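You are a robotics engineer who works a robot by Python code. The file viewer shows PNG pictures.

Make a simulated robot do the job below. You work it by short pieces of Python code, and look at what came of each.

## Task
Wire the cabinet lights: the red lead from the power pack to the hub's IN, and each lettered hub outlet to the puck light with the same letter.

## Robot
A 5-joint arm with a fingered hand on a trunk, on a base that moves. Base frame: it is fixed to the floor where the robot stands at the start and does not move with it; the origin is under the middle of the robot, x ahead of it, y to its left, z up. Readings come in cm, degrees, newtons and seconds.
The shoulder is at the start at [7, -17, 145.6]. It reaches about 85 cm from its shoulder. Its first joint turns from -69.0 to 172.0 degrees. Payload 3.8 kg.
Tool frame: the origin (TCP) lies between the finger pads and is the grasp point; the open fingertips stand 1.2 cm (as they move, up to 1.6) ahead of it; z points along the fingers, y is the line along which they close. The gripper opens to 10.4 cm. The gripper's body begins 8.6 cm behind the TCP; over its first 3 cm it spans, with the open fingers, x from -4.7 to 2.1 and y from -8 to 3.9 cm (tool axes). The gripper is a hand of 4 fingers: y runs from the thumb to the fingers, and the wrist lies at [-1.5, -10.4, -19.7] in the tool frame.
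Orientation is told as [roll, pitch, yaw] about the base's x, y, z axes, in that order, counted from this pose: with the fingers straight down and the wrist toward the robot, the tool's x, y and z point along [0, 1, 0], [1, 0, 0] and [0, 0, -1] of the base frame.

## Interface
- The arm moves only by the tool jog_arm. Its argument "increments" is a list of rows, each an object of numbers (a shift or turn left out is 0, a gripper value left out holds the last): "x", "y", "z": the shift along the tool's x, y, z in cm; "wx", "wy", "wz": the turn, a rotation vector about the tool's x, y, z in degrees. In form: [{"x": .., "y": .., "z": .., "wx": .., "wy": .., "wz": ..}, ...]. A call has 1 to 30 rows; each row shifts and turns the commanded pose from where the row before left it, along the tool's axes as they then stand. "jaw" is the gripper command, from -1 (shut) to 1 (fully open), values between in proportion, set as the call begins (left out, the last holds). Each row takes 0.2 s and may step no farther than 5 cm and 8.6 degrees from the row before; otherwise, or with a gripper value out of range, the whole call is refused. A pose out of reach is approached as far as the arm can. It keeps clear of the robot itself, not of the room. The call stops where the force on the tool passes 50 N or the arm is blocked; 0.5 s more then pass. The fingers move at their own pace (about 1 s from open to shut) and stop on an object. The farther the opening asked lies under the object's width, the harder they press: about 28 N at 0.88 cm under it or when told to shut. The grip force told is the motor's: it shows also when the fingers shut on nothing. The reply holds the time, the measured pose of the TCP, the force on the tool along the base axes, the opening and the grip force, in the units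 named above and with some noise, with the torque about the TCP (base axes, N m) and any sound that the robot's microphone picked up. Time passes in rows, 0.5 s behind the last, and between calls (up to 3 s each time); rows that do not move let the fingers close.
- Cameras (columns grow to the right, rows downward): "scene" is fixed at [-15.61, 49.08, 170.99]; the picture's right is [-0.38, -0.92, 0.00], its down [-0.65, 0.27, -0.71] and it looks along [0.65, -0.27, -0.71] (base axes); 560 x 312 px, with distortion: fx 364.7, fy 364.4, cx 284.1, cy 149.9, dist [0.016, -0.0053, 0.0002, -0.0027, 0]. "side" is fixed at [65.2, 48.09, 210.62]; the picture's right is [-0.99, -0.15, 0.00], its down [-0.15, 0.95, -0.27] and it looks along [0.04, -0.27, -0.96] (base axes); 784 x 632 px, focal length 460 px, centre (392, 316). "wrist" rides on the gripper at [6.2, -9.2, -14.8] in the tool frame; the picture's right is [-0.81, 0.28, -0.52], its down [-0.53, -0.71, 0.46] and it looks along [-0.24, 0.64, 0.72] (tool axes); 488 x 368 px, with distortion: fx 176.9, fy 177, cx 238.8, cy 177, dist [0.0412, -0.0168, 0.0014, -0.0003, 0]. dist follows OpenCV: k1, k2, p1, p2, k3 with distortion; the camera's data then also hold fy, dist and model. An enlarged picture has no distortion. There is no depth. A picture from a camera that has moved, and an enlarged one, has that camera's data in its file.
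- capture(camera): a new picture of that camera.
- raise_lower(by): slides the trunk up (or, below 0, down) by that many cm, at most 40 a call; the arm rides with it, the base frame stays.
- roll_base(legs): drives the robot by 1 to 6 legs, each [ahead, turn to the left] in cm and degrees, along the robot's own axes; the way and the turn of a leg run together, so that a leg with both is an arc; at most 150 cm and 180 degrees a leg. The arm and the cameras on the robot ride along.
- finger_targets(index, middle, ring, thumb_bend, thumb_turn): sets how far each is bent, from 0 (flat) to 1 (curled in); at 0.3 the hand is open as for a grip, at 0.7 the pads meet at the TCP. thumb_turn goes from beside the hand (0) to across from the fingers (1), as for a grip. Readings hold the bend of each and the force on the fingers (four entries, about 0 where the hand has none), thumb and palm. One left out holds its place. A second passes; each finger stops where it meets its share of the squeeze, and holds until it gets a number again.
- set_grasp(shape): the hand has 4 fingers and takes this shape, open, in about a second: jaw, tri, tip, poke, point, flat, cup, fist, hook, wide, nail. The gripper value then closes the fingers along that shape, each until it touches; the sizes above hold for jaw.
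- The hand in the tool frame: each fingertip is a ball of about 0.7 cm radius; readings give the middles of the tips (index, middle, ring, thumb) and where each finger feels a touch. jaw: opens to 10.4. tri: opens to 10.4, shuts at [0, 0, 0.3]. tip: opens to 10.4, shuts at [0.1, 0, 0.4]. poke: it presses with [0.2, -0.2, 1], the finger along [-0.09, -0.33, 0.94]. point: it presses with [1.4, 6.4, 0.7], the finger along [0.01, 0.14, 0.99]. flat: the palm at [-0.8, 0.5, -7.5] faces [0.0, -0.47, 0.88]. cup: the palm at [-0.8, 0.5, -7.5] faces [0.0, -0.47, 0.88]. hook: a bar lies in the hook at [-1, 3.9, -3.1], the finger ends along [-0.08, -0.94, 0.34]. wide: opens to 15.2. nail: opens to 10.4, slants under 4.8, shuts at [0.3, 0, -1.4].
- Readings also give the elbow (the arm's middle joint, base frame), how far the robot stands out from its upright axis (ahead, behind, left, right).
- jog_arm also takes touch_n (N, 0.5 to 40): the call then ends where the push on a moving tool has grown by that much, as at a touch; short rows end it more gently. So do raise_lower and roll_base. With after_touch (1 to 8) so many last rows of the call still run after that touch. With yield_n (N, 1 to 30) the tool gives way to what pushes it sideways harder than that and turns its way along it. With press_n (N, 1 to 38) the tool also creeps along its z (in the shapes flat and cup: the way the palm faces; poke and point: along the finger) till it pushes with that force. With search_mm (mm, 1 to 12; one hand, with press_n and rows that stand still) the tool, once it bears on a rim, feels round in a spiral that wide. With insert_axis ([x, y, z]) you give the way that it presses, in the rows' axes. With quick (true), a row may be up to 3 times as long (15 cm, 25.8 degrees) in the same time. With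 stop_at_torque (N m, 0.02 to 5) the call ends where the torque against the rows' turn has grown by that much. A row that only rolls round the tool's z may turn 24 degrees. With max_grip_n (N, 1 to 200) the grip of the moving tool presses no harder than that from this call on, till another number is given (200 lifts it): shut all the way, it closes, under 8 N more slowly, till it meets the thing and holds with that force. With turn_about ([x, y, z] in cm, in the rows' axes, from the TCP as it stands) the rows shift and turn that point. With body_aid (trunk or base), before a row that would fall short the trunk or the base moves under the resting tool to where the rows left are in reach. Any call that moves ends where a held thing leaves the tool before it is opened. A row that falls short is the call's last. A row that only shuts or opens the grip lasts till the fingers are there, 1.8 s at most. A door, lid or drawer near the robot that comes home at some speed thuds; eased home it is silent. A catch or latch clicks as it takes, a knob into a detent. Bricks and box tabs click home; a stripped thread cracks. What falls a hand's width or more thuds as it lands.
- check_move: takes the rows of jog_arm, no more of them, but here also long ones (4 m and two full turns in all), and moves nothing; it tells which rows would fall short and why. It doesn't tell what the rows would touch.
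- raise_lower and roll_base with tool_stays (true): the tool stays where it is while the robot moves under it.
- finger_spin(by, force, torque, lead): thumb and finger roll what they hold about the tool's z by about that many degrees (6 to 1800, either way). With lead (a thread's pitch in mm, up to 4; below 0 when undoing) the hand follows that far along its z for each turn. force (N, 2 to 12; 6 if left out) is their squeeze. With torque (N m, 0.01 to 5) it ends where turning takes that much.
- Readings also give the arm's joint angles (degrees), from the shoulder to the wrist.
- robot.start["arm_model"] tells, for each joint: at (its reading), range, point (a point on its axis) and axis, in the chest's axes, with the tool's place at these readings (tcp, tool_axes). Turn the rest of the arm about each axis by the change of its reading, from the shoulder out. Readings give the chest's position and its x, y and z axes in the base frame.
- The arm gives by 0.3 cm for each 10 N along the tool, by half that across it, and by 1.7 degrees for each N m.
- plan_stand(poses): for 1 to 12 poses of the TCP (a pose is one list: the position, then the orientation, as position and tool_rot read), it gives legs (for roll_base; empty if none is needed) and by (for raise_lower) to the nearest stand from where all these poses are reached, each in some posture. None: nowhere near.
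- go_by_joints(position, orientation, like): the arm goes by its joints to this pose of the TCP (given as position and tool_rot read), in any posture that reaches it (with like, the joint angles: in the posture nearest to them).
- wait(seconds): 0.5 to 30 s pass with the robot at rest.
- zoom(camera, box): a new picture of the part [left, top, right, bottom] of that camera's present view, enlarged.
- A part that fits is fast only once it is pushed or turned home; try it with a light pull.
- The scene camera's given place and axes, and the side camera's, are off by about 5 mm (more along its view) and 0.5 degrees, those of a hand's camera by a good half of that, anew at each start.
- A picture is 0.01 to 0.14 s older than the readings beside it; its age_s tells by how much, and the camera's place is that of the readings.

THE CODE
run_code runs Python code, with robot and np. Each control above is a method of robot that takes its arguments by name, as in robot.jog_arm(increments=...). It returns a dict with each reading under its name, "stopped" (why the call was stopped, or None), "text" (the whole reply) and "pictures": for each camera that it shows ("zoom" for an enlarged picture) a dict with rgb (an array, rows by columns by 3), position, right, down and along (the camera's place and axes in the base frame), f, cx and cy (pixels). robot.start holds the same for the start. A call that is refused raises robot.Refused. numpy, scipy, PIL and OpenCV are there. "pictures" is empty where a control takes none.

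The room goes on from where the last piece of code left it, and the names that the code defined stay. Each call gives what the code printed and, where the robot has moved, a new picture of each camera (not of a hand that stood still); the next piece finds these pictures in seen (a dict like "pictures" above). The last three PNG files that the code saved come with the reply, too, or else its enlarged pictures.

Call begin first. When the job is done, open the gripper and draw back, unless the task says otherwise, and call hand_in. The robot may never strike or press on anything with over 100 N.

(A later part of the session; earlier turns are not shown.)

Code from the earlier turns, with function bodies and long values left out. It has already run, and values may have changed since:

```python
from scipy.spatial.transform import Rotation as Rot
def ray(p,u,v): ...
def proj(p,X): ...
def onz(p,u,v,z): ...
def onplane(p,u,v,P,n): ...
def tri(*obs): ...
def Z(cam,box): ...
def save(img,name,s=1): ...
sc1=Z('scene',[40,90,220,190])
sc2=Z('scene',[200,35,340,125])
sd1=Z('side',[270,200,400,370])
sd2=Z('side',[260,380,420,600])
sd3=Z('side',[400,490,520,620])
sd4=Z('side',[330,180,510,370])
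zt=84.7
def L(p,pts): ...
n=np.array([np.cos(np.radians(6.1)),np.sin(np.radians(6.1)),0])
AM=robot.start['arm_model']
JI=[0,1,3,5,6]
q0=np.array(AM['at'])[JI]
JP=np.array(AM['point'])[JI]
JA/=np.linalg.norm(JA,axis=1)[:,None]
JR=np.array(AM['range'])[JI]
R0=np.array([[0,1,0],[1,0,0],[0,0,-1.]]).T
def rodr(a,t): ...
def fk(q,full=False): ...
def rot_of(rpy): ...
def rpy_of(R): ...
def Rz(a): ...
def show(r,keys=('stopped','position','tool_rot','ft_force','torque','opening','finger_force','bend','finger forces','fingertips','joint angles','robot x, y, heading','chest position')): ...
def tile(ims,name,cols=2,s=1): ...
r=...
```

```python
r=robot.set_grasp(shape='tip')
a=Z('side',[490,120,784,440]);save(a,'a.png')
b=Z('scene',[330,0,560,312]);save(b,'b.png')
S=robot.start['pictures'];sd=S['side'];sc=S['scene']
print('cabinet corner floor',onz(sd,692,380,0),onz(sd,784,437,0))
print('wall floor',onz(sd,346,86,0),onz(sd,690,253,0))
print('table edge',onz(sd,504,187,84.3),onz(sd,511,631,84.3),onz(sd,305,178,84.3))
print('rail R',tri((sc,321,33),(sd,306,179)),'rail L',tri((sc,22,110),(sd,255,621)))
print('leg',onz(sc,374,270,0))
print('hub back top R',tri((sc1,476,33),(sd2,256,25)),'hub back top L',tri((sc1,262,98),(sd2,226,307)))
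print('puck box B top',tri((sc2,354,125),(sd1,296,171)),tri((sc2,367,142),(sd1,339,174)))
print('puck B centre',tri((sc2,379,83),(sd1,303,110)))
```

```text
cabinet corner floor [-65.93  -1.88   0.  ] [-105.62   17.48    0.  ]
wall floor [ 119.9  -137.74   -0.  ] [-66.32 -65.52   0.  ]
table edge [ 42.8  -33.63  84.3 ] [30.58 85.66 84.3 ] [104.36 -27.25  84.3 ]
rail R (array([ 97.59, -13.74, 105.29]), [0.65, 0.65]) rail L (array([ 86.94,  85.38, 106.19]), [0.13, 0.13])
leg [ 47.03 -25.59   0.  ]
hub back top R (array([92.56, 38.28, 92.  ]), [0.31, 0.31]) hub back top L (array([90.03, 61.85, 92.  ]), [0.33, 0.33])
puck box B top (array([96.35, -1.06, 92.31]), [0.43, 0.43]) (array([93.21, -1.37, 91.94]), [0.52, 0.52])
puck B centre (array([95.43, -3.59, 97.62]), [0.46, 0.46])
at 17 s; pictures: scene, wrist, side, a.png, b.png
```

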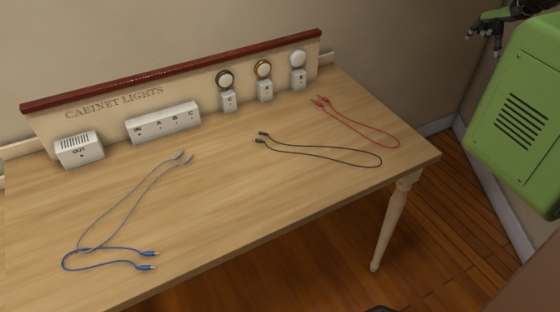

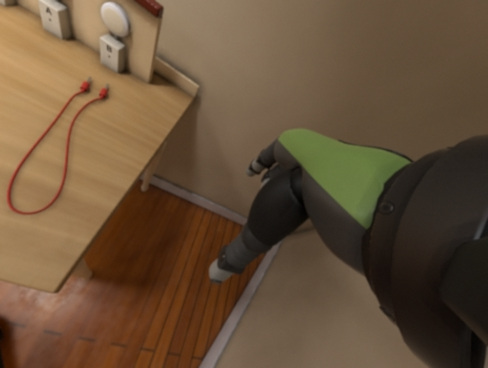

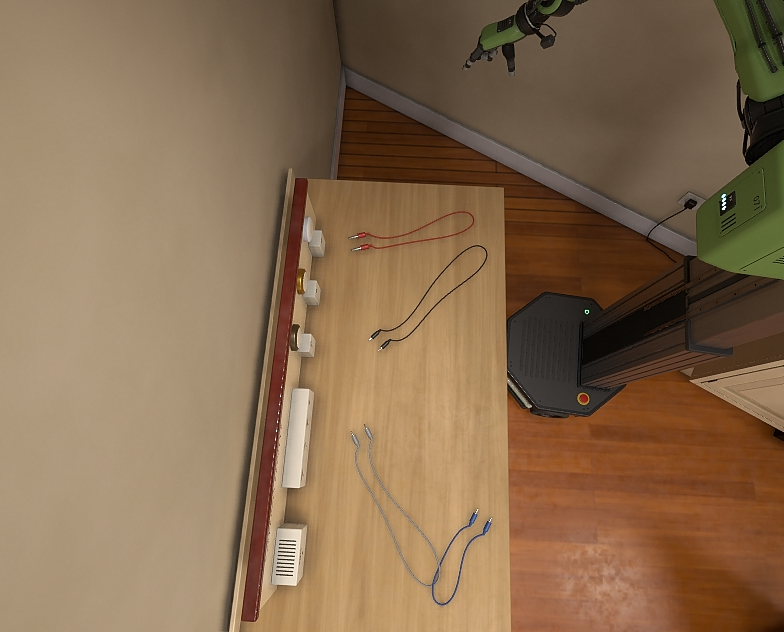

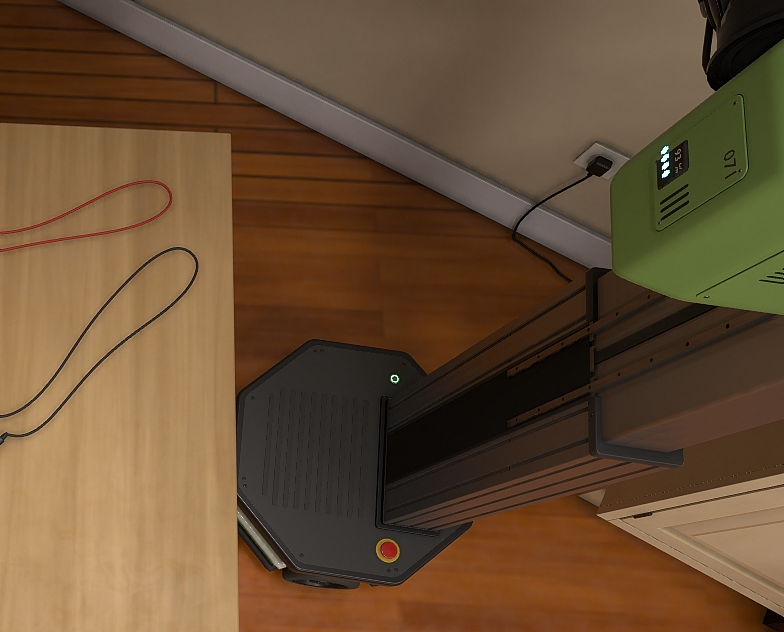

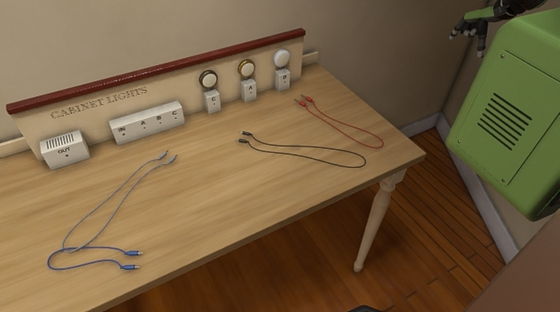

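```python
for z in (20,30):
    print(z,[onz(a,*x,z)[:2] for x in [(312,340),(405,352),(240,395),(240,495),(290,565),(398,585),(470,525),(388,400),(383,525),(437,532)]])
for z in (90,100,110):
    print(z,[onz(a,*x,z)[:2] for x in [(588,270),(592,452),(683,462)]])
print('chest',tri((sc,464,138),(a,612,180)),tri((sc,549,221),(a,700,305)))
for z in (115,120,125,130):
    print(z,onz(a,612,180,z),onz(a,614,270,z),onz(sc,464,138,z),onz(sc,549,221,z))
```

```text
20 [array([  9.13, -26.22]), array([-11.3 , -26.57]), array([ 23.78, -11.17]), array([21.91, 10.66]), array([10.47, 23.58]), array([-11.73,  24.22]), array([-26.11,   9.56]), array([ -8.06, -14.99]), array([-8.15, 12.35]), array([-19.34,  12.09])]
30 [array([ 12.07, -22.32]), array([ -7.29, -22.66]), array([25.95, -8.06]), array([24.18, 12.62]), array([13.34, 24.87]), array([-7.69, 25.47]), array([-21.32,  11.58]), array([ -4.21, -11.68]), array([-4.3 , 14.23]), array([-14.91,  13.97])]
90 [array([ -8.63, -15.59]), array([-8.7 , 11.25]), array([-20.79,  10.76])]
100 [array([ -2.51, -10.31]), array([-2.58, 14.3 ]), array([-13.66,  13.85])]
110 [array([ 3.61, -5.03]), array([ 3.55, 17.36]), array([-6.54, 16.95])]
chest (array([ 14.96,  -1.14, 129.02]), [3.51, 3.51]) (array([ -1.23,   2.01, 123.47]), [2.21, 2.21])
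115 [  3.7  -14.34 115.  ] [  3.76  -2.85 115.  ] [ 24.15 -11.26 115.  ] [  0.85  -9.88 115.  ]
120 [  6.92 -11.07 120.  ] [  6.97  -0.18 120.  ] [ 20.6   -5.87 120.  ] [ -0.62  -4.62 120.  ]
125 [ 10.13  -7.81 125.  ] [ 10.18   2.48 125.  ] [ 17.05  -0.48 125.  ] [ -2.09   0.65 125.  ]
130 [ 13.35  -4.54 130.  ] [ 13.39   5.14 130.  ] [ 13.5    4.91 130.  ] [ -3.56   5.91 130.  ]
at 17 s; pictures: none, as the robot has not moved
```

```python
# clean analytic model
p_,R_,pts_=fk([0,0,0,0,0],True)
SH=np.array([6.99,-16.92,0.0]); UE=np.array([2.97,-33.95]); FW=np.array([-2.97,-28.34])  # (front, up) in arm plane
Rt0=np.array(AM['tool_axes']).T
aT=Rt0.T@JA[4]; 
WT=Rt0.T@(JP[3]-np.array(AM['tcp'])); print(aT,WT)
Y_=np.array([0,1.,0])
def armsol(p,R,sgn):
    # p,R in chest frame. returns residual and q
    W=p+R@WT-SH; a=R@aT
    m=np.cross(W,a); nm=np.linalg.norm(m)
    m=m/max(nm,1e-9)*sgn[0]       # elbow axis (at zero pose: -y)
    b=np.cross(Y_,m); b=b/max(np.linalg.norm(b),1e-9)*sgn[1]   # front (at zero pose +x)
    up=np.cross(m,b)
    E=UE[0]*b+UE[1]*up
    f=W-E; res=np.linalg.norm(f)-np.linalg.norm(FW)
    q1=np.arctan2(b[2],b[0])
    up1=np.array([-np.sin(q1),0,np.cos(q1)])
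    q2=np.arctan2(up@Y_,up@up1)
    ang=lambda v:np.arctan2(v@b,-(v@up))
    q3=ang(f)-np.arctan2(FW[0],-FW[1])
    q4=ang(a)-q3
    ref=np.cross(m,a)*0-m   # tool x at q5=0 is +y=-m
    x=R[:,0]
    q5=np.arctan2(np.cross(ref,x)@a,ref@x)
    q=np.degrees([q1,q2,q3,q4,q5]);q=(q+180)%360-180
    return res,q,E+SH
qq=np.array([20,40,60,-30,50.]);p,R=fk(qq)
for s in [(1,1),(1,-1),(-1,1),(-1,-1)]: print(s,armsol(p,R,s))
qq=np.array([-20,100,80,30,-120.]);p,R=fk(qq)
for s in [(1,1),(1,-1),(-1,1),(-1,-1)]: print(s,armsol(p,R,s))
```

```text
[0.  0.6 0.8] [ -1.51 -10.45 -19.73]
(1, 1) (np.float64(0.09605195302415837), array([ 19.74,  40.11,  60.39, -30.19,  50.19]), array([ 18.56, -38.79, -23.44]))
(1, -1) (np.float64(60.941615911633086), array([-160.26,  -40.11, -154.97,    5.18,   50.19]), array([-4.58,  4.95, 23.44]))
(-1, 1) (np.float64(5.10486129125146), array([-160.26,  139.89,  -54.33,   24.13, -129.81]), array([ 12.96, -38.79, -25.44]))
(-1, -1) (np.float64(59.18284514870913), array([  19.74, -139.89,  170.6 ,  -20.81, -129.81]), array([ 1.02,  4.95, 25.44]))
(1, 1) (np.float64(-0.007214230354481543), array([ -19.99,  100.01,   79.99,   30.01, -120.  ]), array([ 11.8 , -50.35,   4.53]))
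(1, -1) (np.float64(54.260406150731406), array([ 160.01, -100.01, -150.27,   80.27, -120.  ]), array([ 2.18, 16.51, -4.53]))
(-1, 1) (np.float64(5.742018946709223), array([160.01,  79.99, -70.76, -39.23,  60.  ]), array([  6.22, -50.35,   6.56]))
(-1, -1) (np.float64(52.05210604941559), array([-19.99, -79.99, 166.11, -96.1 ,  60.  ]), array([ 7.76, 16.51, -6.56]))
at 17 s; pictures: none, as the robot has not moved
```

```python
LF=np.linalg.norm(FW)
def armsol_v(P,R,s0):
    # P (N,3) in chest frame; R (3,3) or (N,3,3)
    R=np.broadcast_to(R,(len(P),3,3))
    W=P+R@WT-SH; a=R@aT
    m=np.cross(W,a); m=m/np.maximum(np.linalg.norm(m,axis=1),1e-9)[:,None]*s0[0]
    b=np.cross(Y_,m); b=b/np.maximum(np.linalg.norm(b,axis=1),1e-9)[:,None]*s0[1]
    up=np.cross(m,b); E=UE[0]*b+UE[1]*up; f=W-E
    res=np.linalg.norm(f,axis=1)-LF
    d=lambda u,v:(u*v).sum(1)
    q1=np.arctan2(b[:,2],b[:,0]); up1=np.stack([-np.sin(q1),0*q1,np.cos(q1)],1)
    q2=np.arctan2(up[:,1],d(up,up1))
    q3=np.arctan2(d(f,b),-d(f,up))-np.arctan2(FW[0],-FW[1]); q4=np.arctan2(d(a,b),-d(a,up))-q3
    x=R[:,:,0]; q5=np.arctan2(d(np.cross(-m,x),a),d(-m,x))
    q=(np.degrees(np.stack([q1,q2,q3,q4,q5],1))+180)%360-180
    return res,q,E+SH
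def margin(q): return np.minimum(q-JR[:,0],JR[:,1]-q).min(-1)
def trunk_sols(p,R,base,zr=(104,148.4),mm=4):
    bx,by,h=base; Rb=Rz(h); pl=Rb.T@(np.array(p,float)-[bx,by,0]); Rl=Rb.T@R
    zs=np.arange(zr[0],zr[1]+.01,0.4); P=pl-np.outer(zs,[0,0,1]); out=[]
    for s in [(1,1),(1,-1),(-1,1),(-1,-1)]:
        res,q,E=armsol_v(P,Rl,s)
        for i in np.where((res[:-1]*res[1:]<0)&(np.abs(res[:-1]-res[1:])<6))[0]:
            t=res[i]/(res[i]-res[i+1]); qi=q[i]+t*(q[i+1]-q[i])
            if np.abs(q[i+1]-q[i]).max()<40 and margin(qi)>mm:
                z=zs[i]+t*0.4; out.append((z,qi,Rb@E[i]+[bx,by,z]))
    return out
def Rplug(yaw,tau,phi=0,opt=1):
    # plug axis horizontal at yaw; tau lean; phi roll about plug axis (+ brings wrist from the left to the top for opt 1)
    t=np.radians(tau)
    z=np.array([np.sin(t),0,-np.cos(t)])
    x=np.array([np.cos(t),0,np.sin(t)])*(1 if opt==1 else -1)
    R=np.stack([x,np.cross(z,x),z],1)
    return Rz(yaw)@rodr(np.array([1.,0,0]),np.radians(phi))@R
print(Rplug(0,40,45)@WT, Rplug(0,40,0)@WT)
for yaw in (-60,-30,0,30,50,80,110):
    print('plug yaw rel. heading',yaw,' rows x=75..25, cols y=+40..-80')
    for x in range(75,20,-10):
        s=''
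        for y in range(40,-85,-10):
            so=trunk_sols([x,y,85],Rplug(yaw,35),(0,0,0))
            so=[k for k in so if k[2][2]>95]
            s+=(f'{so[0][0]:4.0f}'+('+' if len(so)>1 else ' ')) if so else '   . '
        print(f'{x:3d}',s)
```

```text
[-13.84  -2.62  17.39] [-13.84  10.45  14.15]
plug yaw rel. heading -60  rows x=75..25, cols y=+40..-80
 75    .    .    .    .    .    .    .    .    .    .    .    .    . 
 65    .    .    .    .    .    .    .    .    .    .    .    .    . 
 55    .    .    .    .    .    .    .    .    .    .    .    .    . 
 45    .    .    .    .    .    .    .    .    .    .    .    .    . 
 35    .    .    .    .    .    .    .    .    .    .  126  129  123 
 25    .    .    .    .    .    .    .    .    .    .  136  139  135 
plug yaw rel. heading -30  rows x=75..25, cols y=+40..-80
 75    .    .    .    .    .    .    .    .    .    .    .    .    . 
 65    .    .    .    .    .    .    .    .    .    .    .    .    . 
 55    .    .    .    .    .    .    .    .    .    .    .    .    . 
 45    .    .    .    .    .    .    .    .    .    .  123  128  123 
 35    .    .    .    .    .    .    .    .    .  123  131  136  134 
 25    .    .    .    .    .    .    .    .    .    .    .  137    . 
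plug yaw rel. heading 0  rows x=75..25, cols y=+40..-80
 75    .    .    .    .    .    .    .    .    .    .    .    .    . 
 65    .    .    .    .    .    .    .    .    .    .  118    .    . 
 55    .    .    .    .    .    .    .    .    .  122  133    .    . 
 45    .    .    .    .    .    .    .    .    .  127    .    .    . 
 35    .    .    .    .    .    .    .    .    .    .    .    .    . 
 25    .    .    .    .    .    .    .    .    .    .    .  146  127 
plug yaw rel. heading 30  rows x=75..25, cols y=+40..-80
 75    .    .    .    .    .    .    .    .    .    .    .    .    . 
 65    .    .    .    .    .    .    .    .    .  111    .    .    . 
 55    .    .    .    .    .    .    .    .  117    .    .    .    . 
 45    .    .    .    .    .    .    .  123  118+ 123  122  115    . 
 35    .    .    .    .    .    .    .    .    .  146  134  126  108 
 25    .    .    .    .    .    .    .    .    .    .  144  133  116 
plug yaw rel. heading 50  rows x=75..25, cols y=+40..-80
 75    .    .    .    .    .    .    .    .    .    .    .    .    . 
 65    .    .    .    .    .    .    .    .    .    .    .    .    . 
 55    .    .    .    .    .    .    .    .    .  111  105    .    . 
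 45    .    .    .    .    .    .    .  114  121  123  119  105    . 
 35    .    .    .    .    .    .  129+ 133  135  134  129  118    . 
 25    .    .    .    .    .  135    .    .  146  142  136  125    . 
plug yaw rel. heading 80  rows x=75..25, cols y=+40..-80
 75    .    .    .    .    .    .    .    .    .    .    .    .    . 
 65    .    .    .    .    .    .    .    .    .    .    .    .    . 
 55    .    .    .    .    .    .    .    .    .    .    .    .    . 
 45    .    .    .    .    .    .  106  116  119  116    .    .    . 
 35    .    .    .    .    .    .    .  126  129  126  118    .    . 
 25    .    .    .    .    .    .  127  133  135  132  125    .    . 
plug yaw rel. heading 110  rows x=75..25, cols y=+40..-80
 75    .    .    .    .    .    .    .    .    .    .    .    .    . 
 65    .    .    .    .    .    .    .    .    .    .    .    .    . 
 55    .    .    .    .    .    .    .    .    .    .    .    .    . 
 45    .    .    .    .    .    .    .  109  109    .    .    .    . 
 35    .    .    .    .    .    .  116  122  122  117    .    .    . 
 25    .    .    .    .    .    .  124  129  129  125  113    .    .
at 17 s; pictures: none, as the robot has not moved
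```

```python
def rmap(yaw,tau,phi,opt,z=85):
    print(f'yaw {yaw} tau {tau} phi {phi} opt {opt}; cols y=+40..-80')
    for x in range(75,10,-10):
        s=''
        for y in range(40,-95,-10):
            so=trunk_sols([x,y,z],Rplug(yaw,tau,phi,opt),(0,0,0))
            so=[k for k in so if k[2][2]>94]
            s+=(f'{so[0][0]:4.0f}'+('+' if len(so)>1 else ' ')) if so else '   . '
        if s.strip(' .'): print(f'{x:3d}',s)
for yaw in (-110,-80,-50,-25,0,25,50): rmap(yaw,40,0,2)
for yaw in (-60,-30,0,30): rmap(yaw,35,45,1,88.4)
for yaw in (-30,0): rmap(yaw,35,75,1,88.4)
```

```text
yaw -110 tau 40 phi 0 opt 2; cols y=+40..-80
 55    .    .    .    .    .    .    .    .    .    .    .  118    .    . 
 45    .    .    .    .    .    .    .    .    .    .  126  133    .    . 
 35    .    .    .    .    .    .    .    .    .  123  129    .    .    . 
 25    .    .    .    .    .    .    .    .    .    .    .    .  126  114 
 15    .    .    .    .    .    .    .    .    .    .    .    .  140  120 
yaw -80 tau 40 phi 0 opt 2; cols y=+40..-80
 65    .    .    .    .    .    .    .    .    .  133    .    .    .    . 
 55    .    .    .    .    .    .    .    .    .  138  116  109    .    . 
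 45    .    .    .    .    .    .    .    .  122  119+ 120  117  107    . 
 35    .    .    .    .    .    .    .    .    .    .    .  130  119    . 
 25    .    .    .    .    .    .    .    .    .    .    .  142  128    . 
 15    .    .    .    .    .    .    .    .    .    .    .  146  133    . 
yaw -50 tau 40 phi 0 opt 2; cols y=+40..-80
 55    .    .    .    .    .    .    .    .  108  110  108    .    .    . 
 45    .    .    .    .    .    .    .    .  118  123  122  114    .    . 
 35    .    .    .    .    .    .  127  128  136  136  133  125    .    . 
 25    .    .    .    .    .  148    .    .  148  145  141  132  114    . 
 15    .    .    .    .    .    .    .    .    .    .  144  135    .    . 
yaw -25 tau 40 phi 0 opt 2; cols y=+40..-80
 55    .    .    .    .    .    .    .    .  107  107    .    .    .    . 
 45    .    .    .    .    .    .    .  114  121  122  117    .    .    . 
 35    .    .    .    .    .    .    .  126  131  131  127  114    .    . 
 25    .    .    .    .    .    .    .  134  138  137  133  122    .    . 
 15    .    .    .    .    .    .    .    .  141  140  135  123    .    . 
yaw 0 tau 40 phi 0 opt 2; cols y=+40..-80
 45    .    .    .    .    .    .    .  116  119  116    .    .    .    . 
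 35    .    .    .    .    .    .    .  126  128  126  118    .    .    . 
 25    .    .    .    .    .    .    .    .    .  131  125    .    .    . 
yaw 25 tau 40 phi 0 opt 2; cols y=+40..-80
 45    .    .    .    .    .    .    .  111  112  104    .    .    .    . 
 35    .    .    .    .    .    .  117  124  124  120    .    .    .    . 
yaw 50 tau 40 phi 0 opt 2; cols y=+40..-80
 35    .    .    .    .    .    .  114  121    .    .    .    .    .    . 
yaw -60 tau 35 phi 45 opt 1; cols y=+40..-80
 65    .    .    .    .    .    .    .    .    .  134    .    .    .    . 
 15    .    .    .    .    .    .    .    .    .    .  143    .    .    . 
yaw -30 tau 35 phi 45 opt 1; cols y=+40..-80
 65    .    .    .    .    .    .    .  139    .    .    .    .    .    . 
 55    .    .    .    .    .    .    .  148    .    .    .    .    .    . 
 35    .    .    .    .    .    .    .  148    .    .    .    .    .    . 
 25    .    .    .    .    .    .    .    .  138  140    .    .    .    . 
 15    .    .    .    .    .    .    .    .    .    .  143  137    .    . 
yaw 0 tau 35 phi 45 opt 1; cols y=+40..-80
 65    .    .    .    .    .    .    .    .    .  108    .    .    .    . 
 55    .    .    .    .    .    .    .    .  123  121  114    .    .    . 
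 45    .    .    .    .    .    .    .  125  128  128    .  108    .    . 
yaw 30 tau 35 phi 45 opt 1; cols y=+40..-80
 65    .    .    .  141    .    .    .    .    .    .    .    .    .    . 
 55    .    .    .    .    .    .    .  115  116  111    .    .    .    . 
 45    .    .    .    .  134    .  117  124  126  124  113    .    .    . 
 35    .    .    .    .    .    .  123    .    .    .    .    .    .    . 
yaw -30 tau 35 phi 75 opt 1; cols y=+40..-80
 55    .    .    .    .    .    .    .  111  115  115  109    .    .    . 
 45    .    .    .    .    .    .    .  119  125  126  121  106    .    . 
 35    .    .    .    .    .    .    .  128  133  133  129  118    .    . 
 25    .    .    .    .    .    .    .  136  139  138  134  124    .    . 
 15    .    .    .    .    .    .    .    .  143  142  136  125    .    . 
yaw 0 tau 35 phi 75 opt 1; cols y=+40..-80
 55    .    .    .    .    .    .    .  107  109    .    .    .    .    . 
 45    .    .    .    .    .    .  113  121  122  119  104    .    .    . 
 35    .    .    .    .    .    .  122  128  130  127  118    .    .    . 
 25    .    .    .    .    .    .    .    .    .    .  124    .    .    .
at 17 s; pictures: none, as the robot has not moved
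```

```python
def rmap(yaw,tau,phi,opt,z=85,xs=range(65,-35,-5),ys=range(-30,-95,-5)):
    print(f'yaw {yaw} tau {tau} phi {phi} opt {opt}; cols y=',list(ys))
    for x in xs:
        s=''
        for y in ys:
            so=trunk_sols([x,y,z],Rplug(yaw,tau,phi,opt),(0,0,0))
            so=[k for k in so if k[2][2]>94]
            s+=(f'{so[0][0]:4.0f}'+('+' if len(so)>1 else ' ')) if so else '   . '
        if s.strip(' .'): print(f'{x:3d}',s)
for phi in (0,30,60): rmap(-90,38,phi,1,88.4)
rmap(-67,38,0,1);rmap(-36,38,0,1);rmap(-150,38,0,1)
```

```text
yaw -90 tau 38 phi 0 opt 1; cols y= [-30, -35, -40, -45, -50, -55, -60, -65, -70, -75, -80, -85, -90]
 30    .    .    .    .    .    .    .    .  129  121    .    .    . 
 25    .    .    .    .    .    .    .    .    .  133  125    .    . 
 20    .    .    .    .    .    .    .    .    .  139  132  121    . 
 15    .    .    .    .  144    .    .    .    .  143  136  127    . 
 10    .    .    .    .  147    .    .    .    .    .    .    .  116 
  5    .    .    .  143  148    .    .    .    .    .    .    .    . 
  0    .    .    .  144    .    .    .    .    .    .    .    .    . 
 -5    .    .    .  143    .    .    .    .    .    .    .    .    . 
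-10    .    .    .  142    .    .    .    .    .    .    .    .    . 
-15    .    .    .    .  148    .    .    .    .    .    .    .    . 
yaw -90 tau 38 phi 30 opt 1; cols y= [-30, -35, -40, -45, -50, -55, -60, -65, -70, -75, -80, -85, -90]
 45    .    .    .    .    .    .    .    .    .  115+   .    .    . 
 40    .    .    .    .  135  141    .    .    .    .  107+   .    . 
 35    .    .    .    .  142  147    .    .    .    .    .    .    . 
 30    .    .    .  139  146    .    .    .    .    .    .    .    . 
 25    .    .    .  142    .    .    .    .    .    .    .    .    . 
 20    .    .    .  143    .    .    .    .    .    .    .    .    . 
 15    .    .  135  144    .    .    .    .    .    .    .    .    . 
 10    .    .  135  143    .    .    .    .    .    .    .    .    . 
  5    .    .    .  141    .    .    .    .    .    .    .    .    . 
  0    .    .    .    .  146    .    .    .    .    .    .    .    . 
-20    .    .    .    .    .    .    .  146    .    .    .    .    . 
-25    .    .    .    .    .    .    .  148    .    .    .    .    . 
-30    .    .    .    .    .    .    .  144    .    .    .    .    . 
yaw -90 tau 38 phi 60 opt 1; cols y= [-30, -35, -40, -45, -50, -55, -60, -65, -70, -75, -80, -85, -90]
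 60    .    .    .    .    .  126  131    .    .    .    .    .    . 
 55    .    .    .    .  128  136  140    .    .    .    .    .    . 
 50    .    .    .  124  135  141  145    .    .    .    .    .    . 
 45    .    .    .  130  139  145    .    .    .    .    .    .    . 
 40    .    .    .  133  141  147    .    .    .    .    .    .    . 
 35    .    .  126  135  142    .    .    .    .    .    .    .    . 
 30    .    .  127  135  142  148    .    .    .    .    .    .    . 
 25    .    .    .  133    .  146    .    .    .    .    .    .    . 
 15    .    .    .    .    .    .    .  143  139    .    .    .    . 
 10    .    .    .    .    .    .    .    .  144  139  135    .    . 
  5    .    .    .    .    .    .    .    .    .  142  136  130    . 
  0    .    .    .    .    .    .    .    .    .  144  137  130    . 
 -5    .    .    .    .    .    .    .    .    .  143  137  128    . 
-10    .    .    .    .    .    .    .    .    .  141  134    .    . 
-15    .    .    .    .    .    .    .    .  143    .    .    .    . 
-20    .    .    .    .    .    .    .    .  138  132  106+   .    . 
-25    .    .    .    .    .    .    .  133  129    .    .    .    . 
yaw -67 tau 38 phi 0 opt 1; cols y= [-30, -35, -40, -45, -50, -55, -60, -65, -70, -75, -80, -85, -90]
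 35    .    .    .    .    .    .    .  125  125  123  116    .    . 
 30    .    .    .    .    .    .  130  132  132  131  127  118    . 
 25    .    .    .    .    .    .    .    .  137  136  133  126  113 
 20    .    .    .    .    .    .    .    .    .  140  137  130  119 
 15    .    .    .    .    .    .    .    .    .  142  139    .    . 
 10    .    .    .    .  133    .    .    .    .    .  141    .    . 
  5    .    .    .    .  133  137  141    .    .    .    .    .    . 
  0    .    .    .    .    .    .  140  143    .    .    .    .    . 
 -5    .    .    .    .    .    .    .  141    .    .    .    .    . 
-10    .    .    .    .    .    .    .    .  142    .    .    .    . 
-20    .    .    .    .    .    .    .    .    .  137    .    .    . 
-25    .    .    .    .    .    .    .    .    .  136    .    .    . 
-30    .    .    .    .    .    .    .    .    .  132    .    .    . 
yaw -36 tau 38 phi 0 opt 1; cols y= [-30, -35, -40, -45, -50, -55, -60, -65, -70, -75, -80, -85, -90]
 45    .    .    .    .    .    .  118  122  123  123  119    .    . 
 40    .    .    .    .    .  121  125  128  129  129  127  120    . 
 35    .    .    .    .  120  125  129  131  133  134  132    .    . 
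 30    .    .    .    .  123  128  131  133  135  136  136    .    . 
 25    .    .    .    .    .    .    .    .  136  137  138    .    . 
 20    .    .    .    .  126  129    .    .    .  137  139    .    . 
 15    .    .    .    .    .    .    .    .    .    .  138    .    . 
  0    .    .    .    .    .    .    .    .    .    .    .  133  122 
-10    .    .    .    .    .    .    .    .    .    .    .  127    . 
-15    .    .    .    .    .    .    .    .    .    .  129  122    . 
-20    .    .    .    .    .    .    .    .    .  125  121  105+   . 
-25    .    .    .    .    .    .    .  113  115  112    .    .    . 
yaw -150 tau 38 phi 0 opt 1; cols y= [-30, -35, -40, -45, -50, -55, -60, -65, -70, -75, -80, -85, -90]
at 17 s; pictures: none, as the robot has not moved
```

```python
TH=6.0
def P2B(n,l,z=0): return Rz(TH)@np.array([n,l,z],float)
def B2P(p): 
    p=np.array(list(p)+[0]*(3-len(p)),float); return Rz(-TH)@p
ST={}
def upd(r):
    if 'joint angles' in r:
        ST.update(q=np.array(r['joint angles'])[JI],c=np.array(r['chest position']),Rc=np.array(r['chest axes']).T,p=np.array(r['position']),R=rot_of(r['tool_rot']),r=r)
        ST['h']=np.degrees(np.arctan2(ST['Rc'][1,0],ST['Rc'][0,0]))
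    return r
def jac(q):
    p,R,pts=fk(q,True);J=np.zeros((6,5))
    for i in range(5):
        d=np.array(q,float);d[i]+=0.01;p2,R2=fk(d)
        J[:3,i]=(p2-p)/0.01;J[3:,i]=Rot.from_matrix(R2@R.T).as_rotvec(degrees=True)/0.01
    return J
def rollrates(q,dax):
    # deg of roll about plug axis needed per cm of translation along chest x,y,z
    w=np.linalg.svd(jac(q))[0][:,5]
    return -w[:3]/(w[3:]@dax)
res=[]
for h in range(30,100,10):
  for nb in range(5,36,3):
    for dl in range(-50,50,4):
      for phi in (0,):
        R=Rplug(0,36,phi)
        for z,q,E in trunk_sols([90,0,88.4],R,(nb,dl,h),mm=10):
            rr=Rz(h)@rollrates(q,Rz(-h)@[1,0,0])
            res.append((np.abs(rr).max(),h,nb,dl,phi,z,q,rr,E))
res.sort(key=lambda k:k[0])
for k in res[:30]: print(k[1:5],round(k[5],1),k[6].round(0),k[7].round(1),k[8].round(0))
print(len(res))
```

```text
(30, 17, 34, 0) 128.0 [  8.  49.  74. -74. 129.] [ 0.8  0.8 -0.8] [ 50.   4. 107.]
(30, 17, 38, 0) 131.5 [  8.  49.  64. -63. 129.] [ 0.8  0.7 -0.9] [ 50.   8. 110.]
(30, 20, 34, 0) 130.4 [  1.  49.  79. -74. 134.] [ 0.6  0.8 -0.9] [ 51.   2. 108.]
(40, 14, 26, 0) 130.3 [  6.  50.  70. -75. 137.] [ 0.8  0.9 -0.9] [ 51.   1. 109.]
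(30, 20, 38, 0) 133.6 [  1.  49.  69. -64. 135.] [ 0.6  0.7 -1. ] [ 50.   6. 112.]
(30, 17, 42, 0) 133.9 [ 10.  49.  52. -53. 128.] [ 0.8  0.5 -1. ] [ 50.  12. 113.]
(30, 23, 34, 0) 132.0 [ -6.  50.  84. -74. 140.] [ 0.4  0.9 -1. ] [ 51.   1. 110.]
(40, 17, 26, 0) 132.5 [ -1.  50.  75. -76. 142.] [ 0.6  0.9 -1. ] [ 52.  -1. 111.]
(30, 20, 42, 0) 136.0 [  2.  49.  58. -54. 134.] [ 0.6  0.5 -1. ] [ 51.  11. 114.]
(50, 11, 18, 0) 132.6 [  7.  50.  61. -74. 143.] [ 0.9  0.9 -1. ] [ 52.  -0. 111.]
(30, 14, 34, 0) 124.4 [ 16.  49.  70. -75. 123.] [ 1.   0.8 -0.7] [ 49.   5. 104.]
(40, 14, 30, 0) 133.6 [  5.  50.  60. -65. 138.] [ 0.8  0.7 -1. ] [ 51.   5. 112.]
(30, 14, 38, 0) 128.4 [ 16.  49.  60. -64. 123.] [ 1.   0.6 -0.8] [ 49.   9. 108.]
(30, 20, 30, 0) 126.0 [  4.  49.  88. -85. 132.] [ 0.7  1.  -0.8] [ 51.  -1. 104.]
(30, 17, 30, 0) 123.0 [ 11.  49.  84. -85. 127.] [ 0.9  1.  -0.7] [ 51.   0. 102.]
(30, 23, 38, 0) 135.0 [ -6.  50.  75. -64. 140.] [ 0.4  0.7 -1.1] [ 51.   5. 113.]
(30, 23, 30, 0) 128.0 [ -3.  50.  93. -85. 138.] [ 0.5  1.1 -0.9] [ 52.  -3. 106.]
(40, 11, 26, 0) 127.1 [ 13.  51.  65. -75. 132.] [ 1.1  0.9 -0.8] [ 50.   2. 107.]
(30, 23, 42, 0) 137.3 [ -5.  50.  64. -55. 139.] [ 0.4  0.5 -1.1] [ 51.   9. 115.]
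(30, 23, 46, 0) 139.1 [ -2.  50.  52. -45. 137.] [ 0.4  0.4 -1.1] [ 53.  14. 117.]
(30, 20, 46, 0) 137.7 [  6.  49.  45. -43. 130.] [ 0.7  0.4 -1.1] [ 52.  15. 116.]
(30, 26, 30, 0) 129.4 [ -9.  51.  98. -86. 143.] [ 0.4  1.1 -1. ] [ 53.  -4. 108.]
(30, 26, 46, 0) 139.8 [-11.  51.  59. -47. 143.] [ 0.1  0.4 -1.1] [ 53.  12. 118.]
(50, 14, 18, 0) 134.8 [  0.  49.  66. -76. 148.] [ 0.7  0.9 -1.1] [ 53.  -2. 113.]
(40, 14, 22, 0) 125.6 [  9.  50.  79. -86. 135.] [ 0.8  1.1 -0.8] [ 52.  -2. 105.]
(40, 20, 26, 0) 133.9 [ -7.  50.  80. -77. 147.] [ 0.4  0.9 -1.1] [ 53.  -2. 112.]
(40, 17, 22, 0) 128.3 [  2.  50.  84. -86. 140.] [ 0.6  1.1 -0.9] [ 53.  -4. 106.]
(40, 17, 30, 0) 135.6 [ -2.  50.  66. -66. 143.] [ 0.6  0.7 -1.1] [ 52.   3. 114.]
(30, 26, 34, 0) 133.0 [-12.  51.  89. -75. 145.] [ 0.3  0.9 -1.1] [ 52.  -1. 112.]
(40, 11, 30, 0) 130.7 [ 12.  51.  55. -65. 132.] [ 1.1  0.7 -1. ] [ 50.   6. 110.]
241
at 17 s; pictures: none, as the robot has not moved
```

```python
def find_stands(p,R,hs,nbs,dls,dax,mm=12,zr=(112,140),top=10,quiet=False):
    res=[]
    for h in hs:
      for nb in nbs:
        for dl in dls:
            for z,q,E in trunk_sols(p,R,(nb,p[1]+dl,h),zr=zr,mm=mm):
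                if E[2]<99: continue
                rr=Rz(h)@rollrates(q,Rz(-h)@dax)
                res.append((np.abs(rr).max(),h,nb,round(p[1]+dl,1),z,q,rr,E))
    res.sort(key=lambda k:k[0])
    if not quiet:
        for k in res[:top]: print(k[1:4],round(k[4],1),k[5].round(0),k[6].round(1),k[7].round(0))
    return res
for nm,p in dict(r1=[83.58,-10.53],r2=[82,-6.8],k1=[74.57,19.02],k2=[71.39,21.45],g1=[75.02,47.96],g2=[71.82,45.66],b1=[42.17,62.16],b2=[38.52,63.55]).items(): print(nm,B2P(p))
print('red'); _=find_stands([80.8,-15.3,85],Rplug(16.3,36),range(20,80,10),range(2,20,3),range(-20,50,3),Rz(16)@[1,0,0])
print('black'); _=find_stands([73.2,13.9,85],Rplug(48,36),range(40,130,10),range(2,20,3),range(-40,50,3),Rz(48)@[1,0,0])
print('grey'); _=find_stands([76.2,37.9,85],Rplug(-61,36),range(-60,60,10),range(2,34,3),range(0,90,3),Rz(-61)@[1,0,0])
print('blue'); _=find_stands([48.4,57.4,85],Rplug(-117,36),range(-110,0,10),range(2,28,3),range(0,90,3),Rz(-117)@[1,0,0])
```

```text
r1 [ 82.02 -19.21   0.  ]
r2 [ 80.84 -15.33   0.  ]
k1 [76.15 11.12  0.  ]
k2 [73.24 13.87  0.  ]
g1 [79.62 39.86  0.  ]
g2 [76.2 37.9  0. ]
b1 [48.44 57.41  0.  ]
b2 [44.95 59.18  0.  ]
red
(30, 17, 30.7) 137.8 [-14.  52.  54. -26. 136.] [-0.6  0.4 -0.6] [ 42.  -6. 118.]
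(20, 14, 30.7) 138.4 [ 13.  41.  39. -23. 107.] [-0.   0.6 -0.6] [ 42.  -1. 114.]
(20, 14, 27.7) 135.5 [  6.  43.  57. -36. 112.] [-0.   0.6 -0.6] [ 41.  -5. 111.]
(20, 11, 27.7) 135.1 [ 15.  41.  47. -33. 106.] [ 0.2  0.6 -0.6] [ 41.  -3. 111.]
(20, 8, 24.7) 131.1 [ 19.  40.  53. -42. 104.] [ 0.3  0.7 -0.7] [ 39.  -5. 108.]
(20, 17, 27.7) 135.1 [ -3.  45.  66. -39. 119.] [-0.2  0.6 -0.7] [ 41.  -6. 111.]
(30, 14, 27.7) 137.8 [ -5.  49.  49. -28. 129.] [-0.3  0.4 -0.7] [ 45.  -2. 115.]
(20, 5, 24.7) 129.0 [ 27.  39.  46. -41.  98.] [ 0.6  0.6 -0.7] [ 39.  -4. 107.]
(20, 11, 24.7) 132.3 [ 11.  41.  61. -43. 109.] [ 0.2  0.7 -0.7] [ 39.  -7. 108.]
(30, 11, 27.7) 138.7 [  7.  46.  35. -22. 119.] [-0.1  0.5 -0.7] [ 45.  -0. 116.]
black
(40, 2, 24.9) 134.6 [ -7.  43.  78. -40. 112.] [-0.5  0.4 -0.6] [ 32.  -3. 110.]
(40, 2, 27.9) 136.8 [ -8.  43.  72. -33. 113.] [-0.6  0.3 -0.5] [ 33.   1. 112.]
(40, 5, 24.9) 131.7 [-15.  48.  91. -47. 120.] [-0.6  0.3 -0.6] [ 35.  -5. 109.]
(40, 2, 18.9) 129.6 [ -2.  40.  89. -54. 108.] [-0.4  0.6 -0.7] [ 34.  -5. 104.]
(40, 2, 30.9) 139.1 [ -7.  43.  64. -25. 112.] [-0.7  0.3 -0.4] [ 33.   4. 114.]
(40, 5, 18.9) 127.8 [ -8.  43.  99. -60. 113.] [-0.5  0.6 -0.7] [ 36.  -7. 102.]
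(40, 5, 27.9) 132.9 [-18.  50.  88. -42. 123.] [-0.7  0.2 -0.5] [ 35.  -3. 111.]
(50, 2, 21.9) 132.2 [-23.  56.  87. -45. 137.] [-0.7  0.  -0.7] [ 38.  -6. 115.]
(40, 8, 24.9) 128.6 [-23.  55. 103. -54. 129.] [-0.7  0.1 -0.7] [ 39.  -9. 111.]
(40, 8, 18.9) 125.8 [-13.  47. 108. -65. 118.] [-0.5  0.6 -0.8] [ 38.  -9. 102.]
grey
(10, 32, 97.9) 128.5 [  7.  47.  69. -98. 158.] [ 1.5  0.3 -0.9] [ 52.  59. 106.]
(10, 32, 100.9) 129.0 [  9.  48.  61. -92. 156.] [ 1.6  0.  -0.9] [ 53.  62. 107.]
(10, 32, 103.9) 128.7 [ 12.  49.  54. -87. 153.] [ 1.7 -0.2 -1. ] [ 54.  64. 108.]
(10, 29, 100.9) 122.8 [ 15.  51.  65. -99. 151.] [ 1.8  0.  -0.7] [ 52.  61. 103.]
(20, 23, 94.9) 128.2 [ 15.  49.  52. -94. 158.] [ 1.8 -0.1 -0.9] [ 52.  60. 107.]
(10, 32, 106.9) 127.5 [ 15.  51.  47. -82. 150.] [ 1.8 -0.6 -1. ] [ 55.  67. 108.]
(20, 26, 97.9) 132.8 [ 14.  48.  41. -83. 160.] [ 1.8 -0.4 -1.2] [ 55.  64. 111.]
(10, 29, 103.9) 122.2 [ 17.  52.  58. -95. 148.] [ 1.9 -0.3 -0.7] [ 52.  63. 104.]
(20, 29, 100.9) 135.6 [ 13.  48.  31. -73. 160.] [ 2.  -0.9 -1.6] [ 58.  67. 114.]
(20, 23, 97.9) 127.5 [ 18.  51.  45. -89. 155.] [ 2.  -0.4 -0.9] [ 53.  63. 108.]
blue
at 17 s; pictures: none, as the robot has not moved
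```

```python
def rows_of(qs):
    rows=[];p0,R0_=fk(qs[0])
    for q in qs[1:]:
        p1,R1=fk(q);d=R0_.T@(p1-p0);w=Rot.from_matrix(R0_.T@R1).as_rotvec(degrees=True)
        rows.append(dict(x=float(d[0]),y=float(d[1]),z=float(d[2]),wx=float(w[0]),wy=float(w[1]),wz=float(w[2])));p0,R0_=p1,R1
    return rows
def jinterp(qa,qb,ds=2.5,da=5):
    qa=np.array(qa,float);qb=np.array(qb,float)
    for n in range(1,200):
        qs=[qa+(qb-qa)*k/n for k in range(n+1)]
        rows=rows_of(qs)
        if all(np.linalg.norm([r['x'],r['y'],r['z']])<=ds and np.linalg.norm([r['wx'],r['wy'],r['wz']])<=da for r in rows) and np.abs(qb-qa).max()/n<6: return qs
def wfk(q,c=None,Rc=None):
    c=ST['c'] if c is None else c;Rc=ST['Rc'] if Rc is None else Rc
    p,R=fk(q);return Rc@p+c,Rc@R
def brief(r=None):
    r=ST['r'] if r is None else r
    print('stop:',r['stopped'],'| P',B2P(r['position']),'| q',ST['q'],'| F',r['ft_force'],'T',r['torque'],'| open',r['opening'],'grip',r['finger_force'],'| base',B2P(ST['c']),round(ST['h']-TH,1))
def jog(rows,**kw):
    r=None
    for i in range(0,len(rows),30):
        r=upd(robot.jog_arm(increments=rows[i:i+30],**kw))
        if r['stopped']: break
    return r
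upd(robot.wait(seconds=0.5))
qc=[0,50,85,-70,137]
qs=jinterp(ST['q'],qc)
print(len(qs));print(np.array([wfk(q)[0] for q in qs[::3]]))
print(robot.check_move(increments=rows_of(qs)[:30])['text'])
```

```text
30
[[ 55.   -46.94 115.31]
 [ 55.74 -52.   117.92]
 [ 55.44 -56.82 119.91]
 [ 54.3  -61.14 121.03]
 [ 52.6  -64.71 121.1 ]
 [ 50.65 -67.3  120.09]
 [ 48.81 -68.7  118.05]
 [ 47.39 -68.78 115.2 ]
 [ 46.63 -67.41 111.84]
 [ 46.69 -64.59 108.34]]
every row is in reach
fingertips at the last pose, as now bent (base frame): [[44.8, -67.3, 105.7], [43.7, -60.2, 109.0], [42.2, -59.1, 108.6], [49.7, -56.6, 106.3]]
at 20 s; pictures: scene, wrist, side
```

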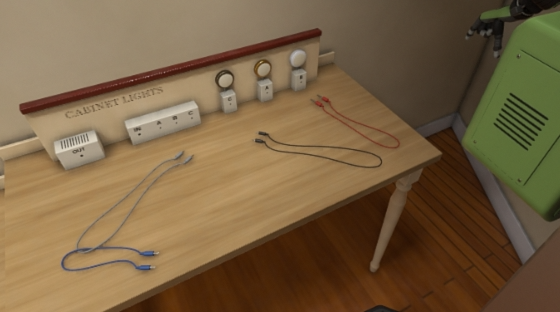

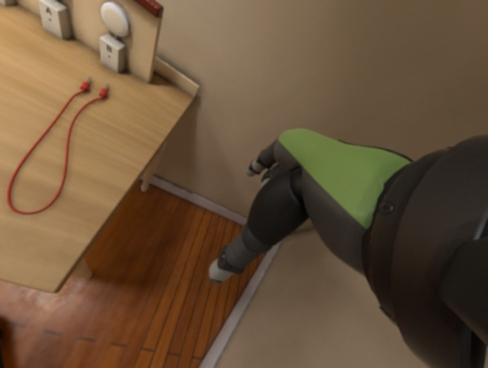

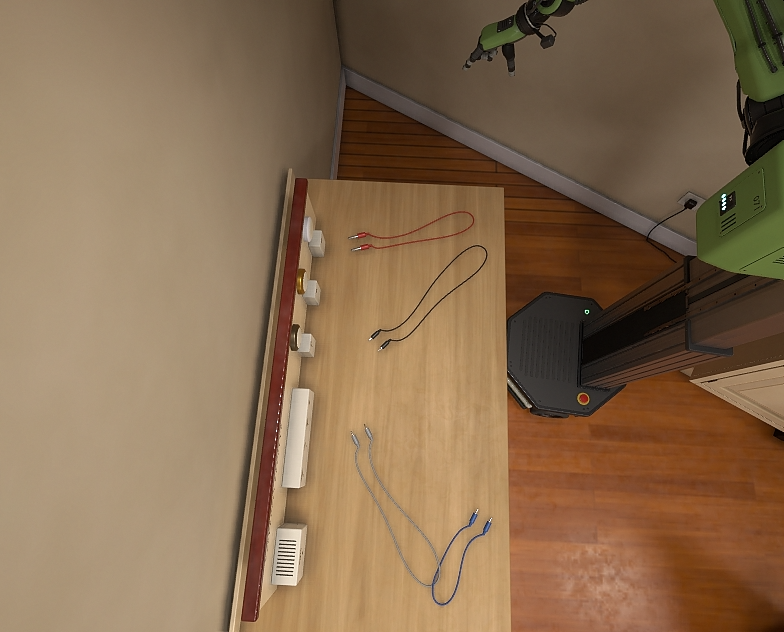

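```python
r=jog(rows_of(qs),jaw=-0.45);print(r['text']);brief()
print(wfk(ST['q'])[0]-ST['p'], Rot.from_matrix(wfk(ST['q'])[1]@ST['R'].T).as_rotvec(degrees=True))
for h in (20,30,40,50):
  for nb in (10,14):
    for lb in (0,5,10,15,20):
        so=trunk_sols([80.8,-15.3,85],Rplug(16.3,36),(nb,lb,h),mm=10)
        for z,q,E in so: print(h,nb,lb,round(z,1),q.round(0),(Rz(h)@rollrates(q,Rz(16-h)@[1,0,0])).round(1))
```

```text
t: 28.5
position: [47.22, -61.75, 106.48]
tool_rot: [42.6, 3.0, -114.0]
ft_force: [-1.2, -0.2, 1.0]
torque: [0.02, 0.0, -0.01]
opening: 2.53
finger_force: 0.1
shape: tip
bend: [0.58, 0.93, 0.95, 0.6, 1.0]
finger forces: [0.1, 0.0, 0.1, 0.1, 0.0, 0.0]
fingertips: [[0.03, 2.06, 0.41], [-0.94, -0.41, -4.75], [-2.48, -0.63, -5.56], [-0.02, -2.25, 0.28]]
joint angles: [0.0, 50.2, 0.0, 85.6, 0.0, -70.5, 137.1]
elbow: [9.82, -42.96, 123.73]
joints allow a turn about the tool's z of: [0.0, 0.0]
trunk travel left (down, up): [-90.8, 3.2]
robot x, y, heading: [-0.11, -0.02, -0.2]
stands out: [49.7, 27.2, 30.9, 65.7]
chest position: [0.11, -0.02, 145.49]
chest axes: [[1.0, 0.0, -0.0004], [0.0, 1.0, -0.0001], [0.0004, 0.0001, 1.0]]
stop: None | P [ 40.51 -66.35 106.48] | q [  0.   50.2  85.6 -70.5 137.1] | F [-1.2, -0.2, 1.0] T [0.02, 0.0, -0.01] | open 2.53 grip 0.1 | base [  0.11  -0.03 145.49] -6.0
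[ 0.1  -0.03 -0.02] [-0.06  0.01 -0.12]
20 10 10 108.0 [ 26.  39. 101. -96.  99.] [ 0.7  1.4 -0.3]
20 10 15 120.2 [ 14.  41.  89. -74. 107.] [ 0.5  1.  -0.6]
20 10 20 127.0 [ 11.  41.  75. -58. 109.] [ 0.3  0.8 -0.7]
20 14 10 113.6 [ 14.  41. 108. -92. 107.] [ 0.5  1.4 -0.5]
20 14 15 122.4 [  4.  43.  96. -74. 113.] [ 0.3  1.  -0.7]
20 14 20 128.2 [  2.  44.  83. -59. 115.] [ 0.1  0.8 -0.7]
30 10 5 118.0 [  8.  46. 100. -87. 118.] [ 0.4  1.2 -0.7]
30 10 10 125.0 [  1.  47.  89. -72. 123.] [ 0.2  0.9 -0.8]
30 10 15 129.8 [ -2.  48.  78. -59. 125.] [ 0.1  0.7 -0.9]
30 10 20 133.6 [ -1.  47.  65. -46. 125.] [ 0.   0.6 -0.8]
30 14 5 119.7 [ -1.  47. 107. -89. 125.] [ 0.2  1.2 -0.8]
30 14 10 125.8 [ -8.  49.  97. -74. 130.] [ 0.1  0.9 -0.9]
30 14 15 130.0 [-11.  51.  87. -62. 133.] [-0.   0.7 -0.9]
30 14 20 133.3 [-12.  51.  76. -50. 134.] [-0.2  0.5 -0.9]
40 10 0 124.1 [ -4.  50.  97. -83. 134.] [ 0.2  1.1 -0.9]
40 10 5 129.1 [-10.  51.  88. -71. 139.] [ 0.1  0.9 -1. ]
40 10 10 132.6 [-13.  52.  79. -59. 141.] [-0.   0.6 -1.1]
40 10 15 135.2 [-14.  52.  68. -49. 142.] [-0.1  0.5 -1. ]
40 10 20 137.3 [-13.  51.  56. -37. 141.] [-0.2  0.4 -0.9]
40 14 0 124.4 [-11.  51. 105. -87. 140.] [ 0.   1.2 -1. ]
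40 14 5 129.0 [-18.  53.  97. -74. 146.] [-0.1  0.9 -1.2]
40 14 10 132.2 [-23.  55.  89. -64. 150.] [-0.2  0.6 -1.2]
40 14 15 134.3 [-26.  56.  80. -54. 153.] [-0.4  0.4 -1.2]
40 14 20 135.8 [-27.  57.  71. -43. 154.] [-0.5  0.3 -1. ]
50 10 0 132.9 [-18.  52.  84. -70. 151.] [-0.1  0.8 -1.2]
50 10 5 135.5 [-21.  53.  76. -60. 155.] [-0.2  0.6 -1.3]
50 10 10 137.3 [-24.  53.  69. -50. 157.] [-0.3  0.4 -1.3]
50 10 15 138.4 [-25.  54.  60. -40. 158.] [-0.4  0.2 -1.2]
50 10 20 139.1 [-24.  53.  48. -30. 157.] [-0.6  0.1 -1. ]
50 14 0 132.4 [-26.  54.  94. -74. 158.] [-0.3  0.8 -1.4]
at 29 s; pictures: scene, wrist, side
```

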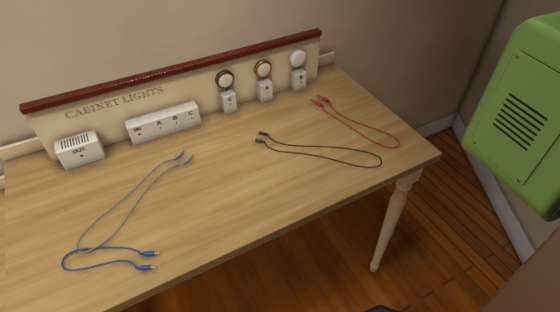

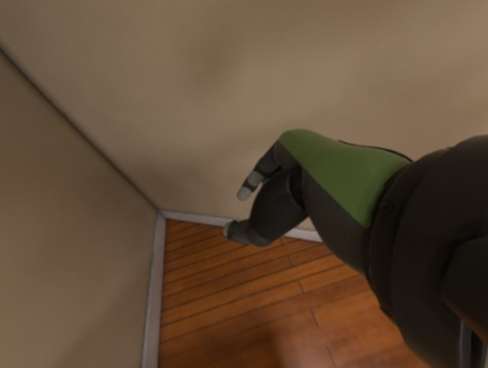

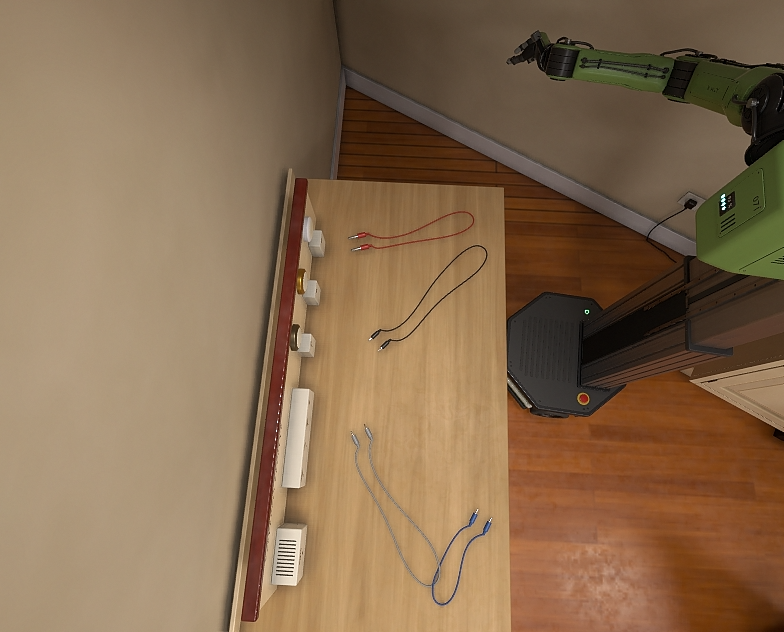

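```python
def wrap(a): return (a+180)%360-180
def basepose(): 
    c=B2P(ST['c']);return np.array([c[0],c[1],ST['h']-TH])
def sim_legs(b,legs,step=20):
    out=[np.array(b,float)]
    for d,t in legs:
        for k in range(step):
            x,y,h=out[-1];hm=np.radians(h+t/step/2)
            out.append(np.array([x+d/step*np.cos(hm),y+d/step*np.sin(hm),h+t/step]))
    return np.array(out)
HANDP=np.array([[0,0,1.2],[0,3.5,0],[0,-3.5,0],[4,0,3],[8.5,-9.2,-14.8],[-4.7,4,-5],[2.4,4.5,-7],[-1.5,-10.4,-19.7]])
def legs_report(legs,b=None,q=None,z=None):
    b=basepose() if b is None else b;q=ST['q'] if q is None else q;z=ST['c'][2] if z is None else z
    p,R=fk(q);H=p+HANDP@R.T;tr=sim_legs(b,legs)
    hn=[];cn=[];lg=[];hp=[]
    for x,y,h in tr:
        W=H@Rz(h).T+[x,y,z];hn.append(W[:,0].max());hp.append(W[0])
        C=np.array([[-6,13,0],[-6,-13,0],[-19,13,0],[-19,-13,0.]])@Rz(h).T+[x,y,0];cn.append(C[:,0].max())
        lg.append(min(np.hypot(x-44,y+30.4),np.hypot(x-44,y-82)))
    hp=np.array(hp)
    print('end',tr[-1],'hand max n',round(max(hn),1),'hand l range',hp[:,1].min().round(0),hp[:,1].max().round(0),'n min',hp[:,0].min().round(0),'hand z',(H[:,2].min()+z).round(1),'column max n',round(max(cn),1),'leg dist',round(min(lg),1),'base n min',tr[:,0].min().round(0))
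    return max(hn),max(cn),min(lg)
def tdt(goal,back=None,b=None):
    b=basepose() if b is None else b;d=np.array(goal[:2])-b[:2];L=np.linalg.norm(d);a=np.degrees(np.arctan2(d[1],d[0]))
    opts=[[[0,wrap(a-b[2])],[L,0],[0,wrap(goal[2]-a)]],[[0,wrap(a+180-b[2])],[-L,0],[0,wrap(goal[2]-a-180)]]]
    if back is None: back=int(abs(opts[1][0][1])+abs(opts[1][2][1])<abs(opts[0][0][1])+abs(opts[0][2][1]))
    return [[float(x),float(y)] for x,y in opts[back] if abs(x)>0.3 or abs(y)>0.3]
legs=tdt((10,15,30));print(legs);legs_report(legs)
r=upd(robot.roll_base(legs=legs));print(r['text']);brief()
```

```text
[[0.0, 62.64965882921399], [17.994666439851034, 0.0], [0.0, -26.64965882921399]]
end [10. 15. 30.] hand max n 92.2 hand l range -67.0 21.0 n min 41.0 hand z 105.6 column max n 17.6 leg dist 53.4 base n min 0.0
t: 34.2
position: [82.94, -6.33, 106.28]
tool_rot: [42.4, 3.1, -78.3]
ft_force: [0.1, 1.0, -0.8]
torque: [0.0, 0.0, -0.03]
opening: 2.53
finger_force: 0.0
shape: tip
bend: [0.58, 0.93, 0.95, 0.6, 1.0]
finger forces: [0.0, 0.1, 0.0, 0.0, 0.1, 0.0]
fingertips: [[0.03, 2.06, 0.41], [-0.94, -0.41, -4.75], [-2.48, -0.63, -5.56], [-0.02, -2.25, 0.28]]
joint angles: [0.4, 49.9, 0.0, 85.3, 0.0, -70.6, 136.8]
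elbow: [41.71, -12.71, 123.79]
trunk travel left (down, up): [-90.7, 3.3]
robot x, y, heading: [8.47, 15.83, 36.0]
stands out: [49.8, 27.2, 30.9, 65.6]
chest position: [8.49, 16.05, 145.46]
chest axes: [[0.8098, 0.5867, -0.0006], [-0.5867, 0.8098, -0.0001], [0.0004, 0.0004, 1.0]]
stop: None | P [ 81.82 -14.96 106.28] | q [  0.4  49.9  85.3 -70.6 136.8] | F [0.1, 1.0, -0.8] T [0.0, 0.0, -0.03] | open 2.53 grip 0.0 | base [ 10.12  15.07 145.46] 29.9
at 34 s; pictures: scene, wrist, side
```

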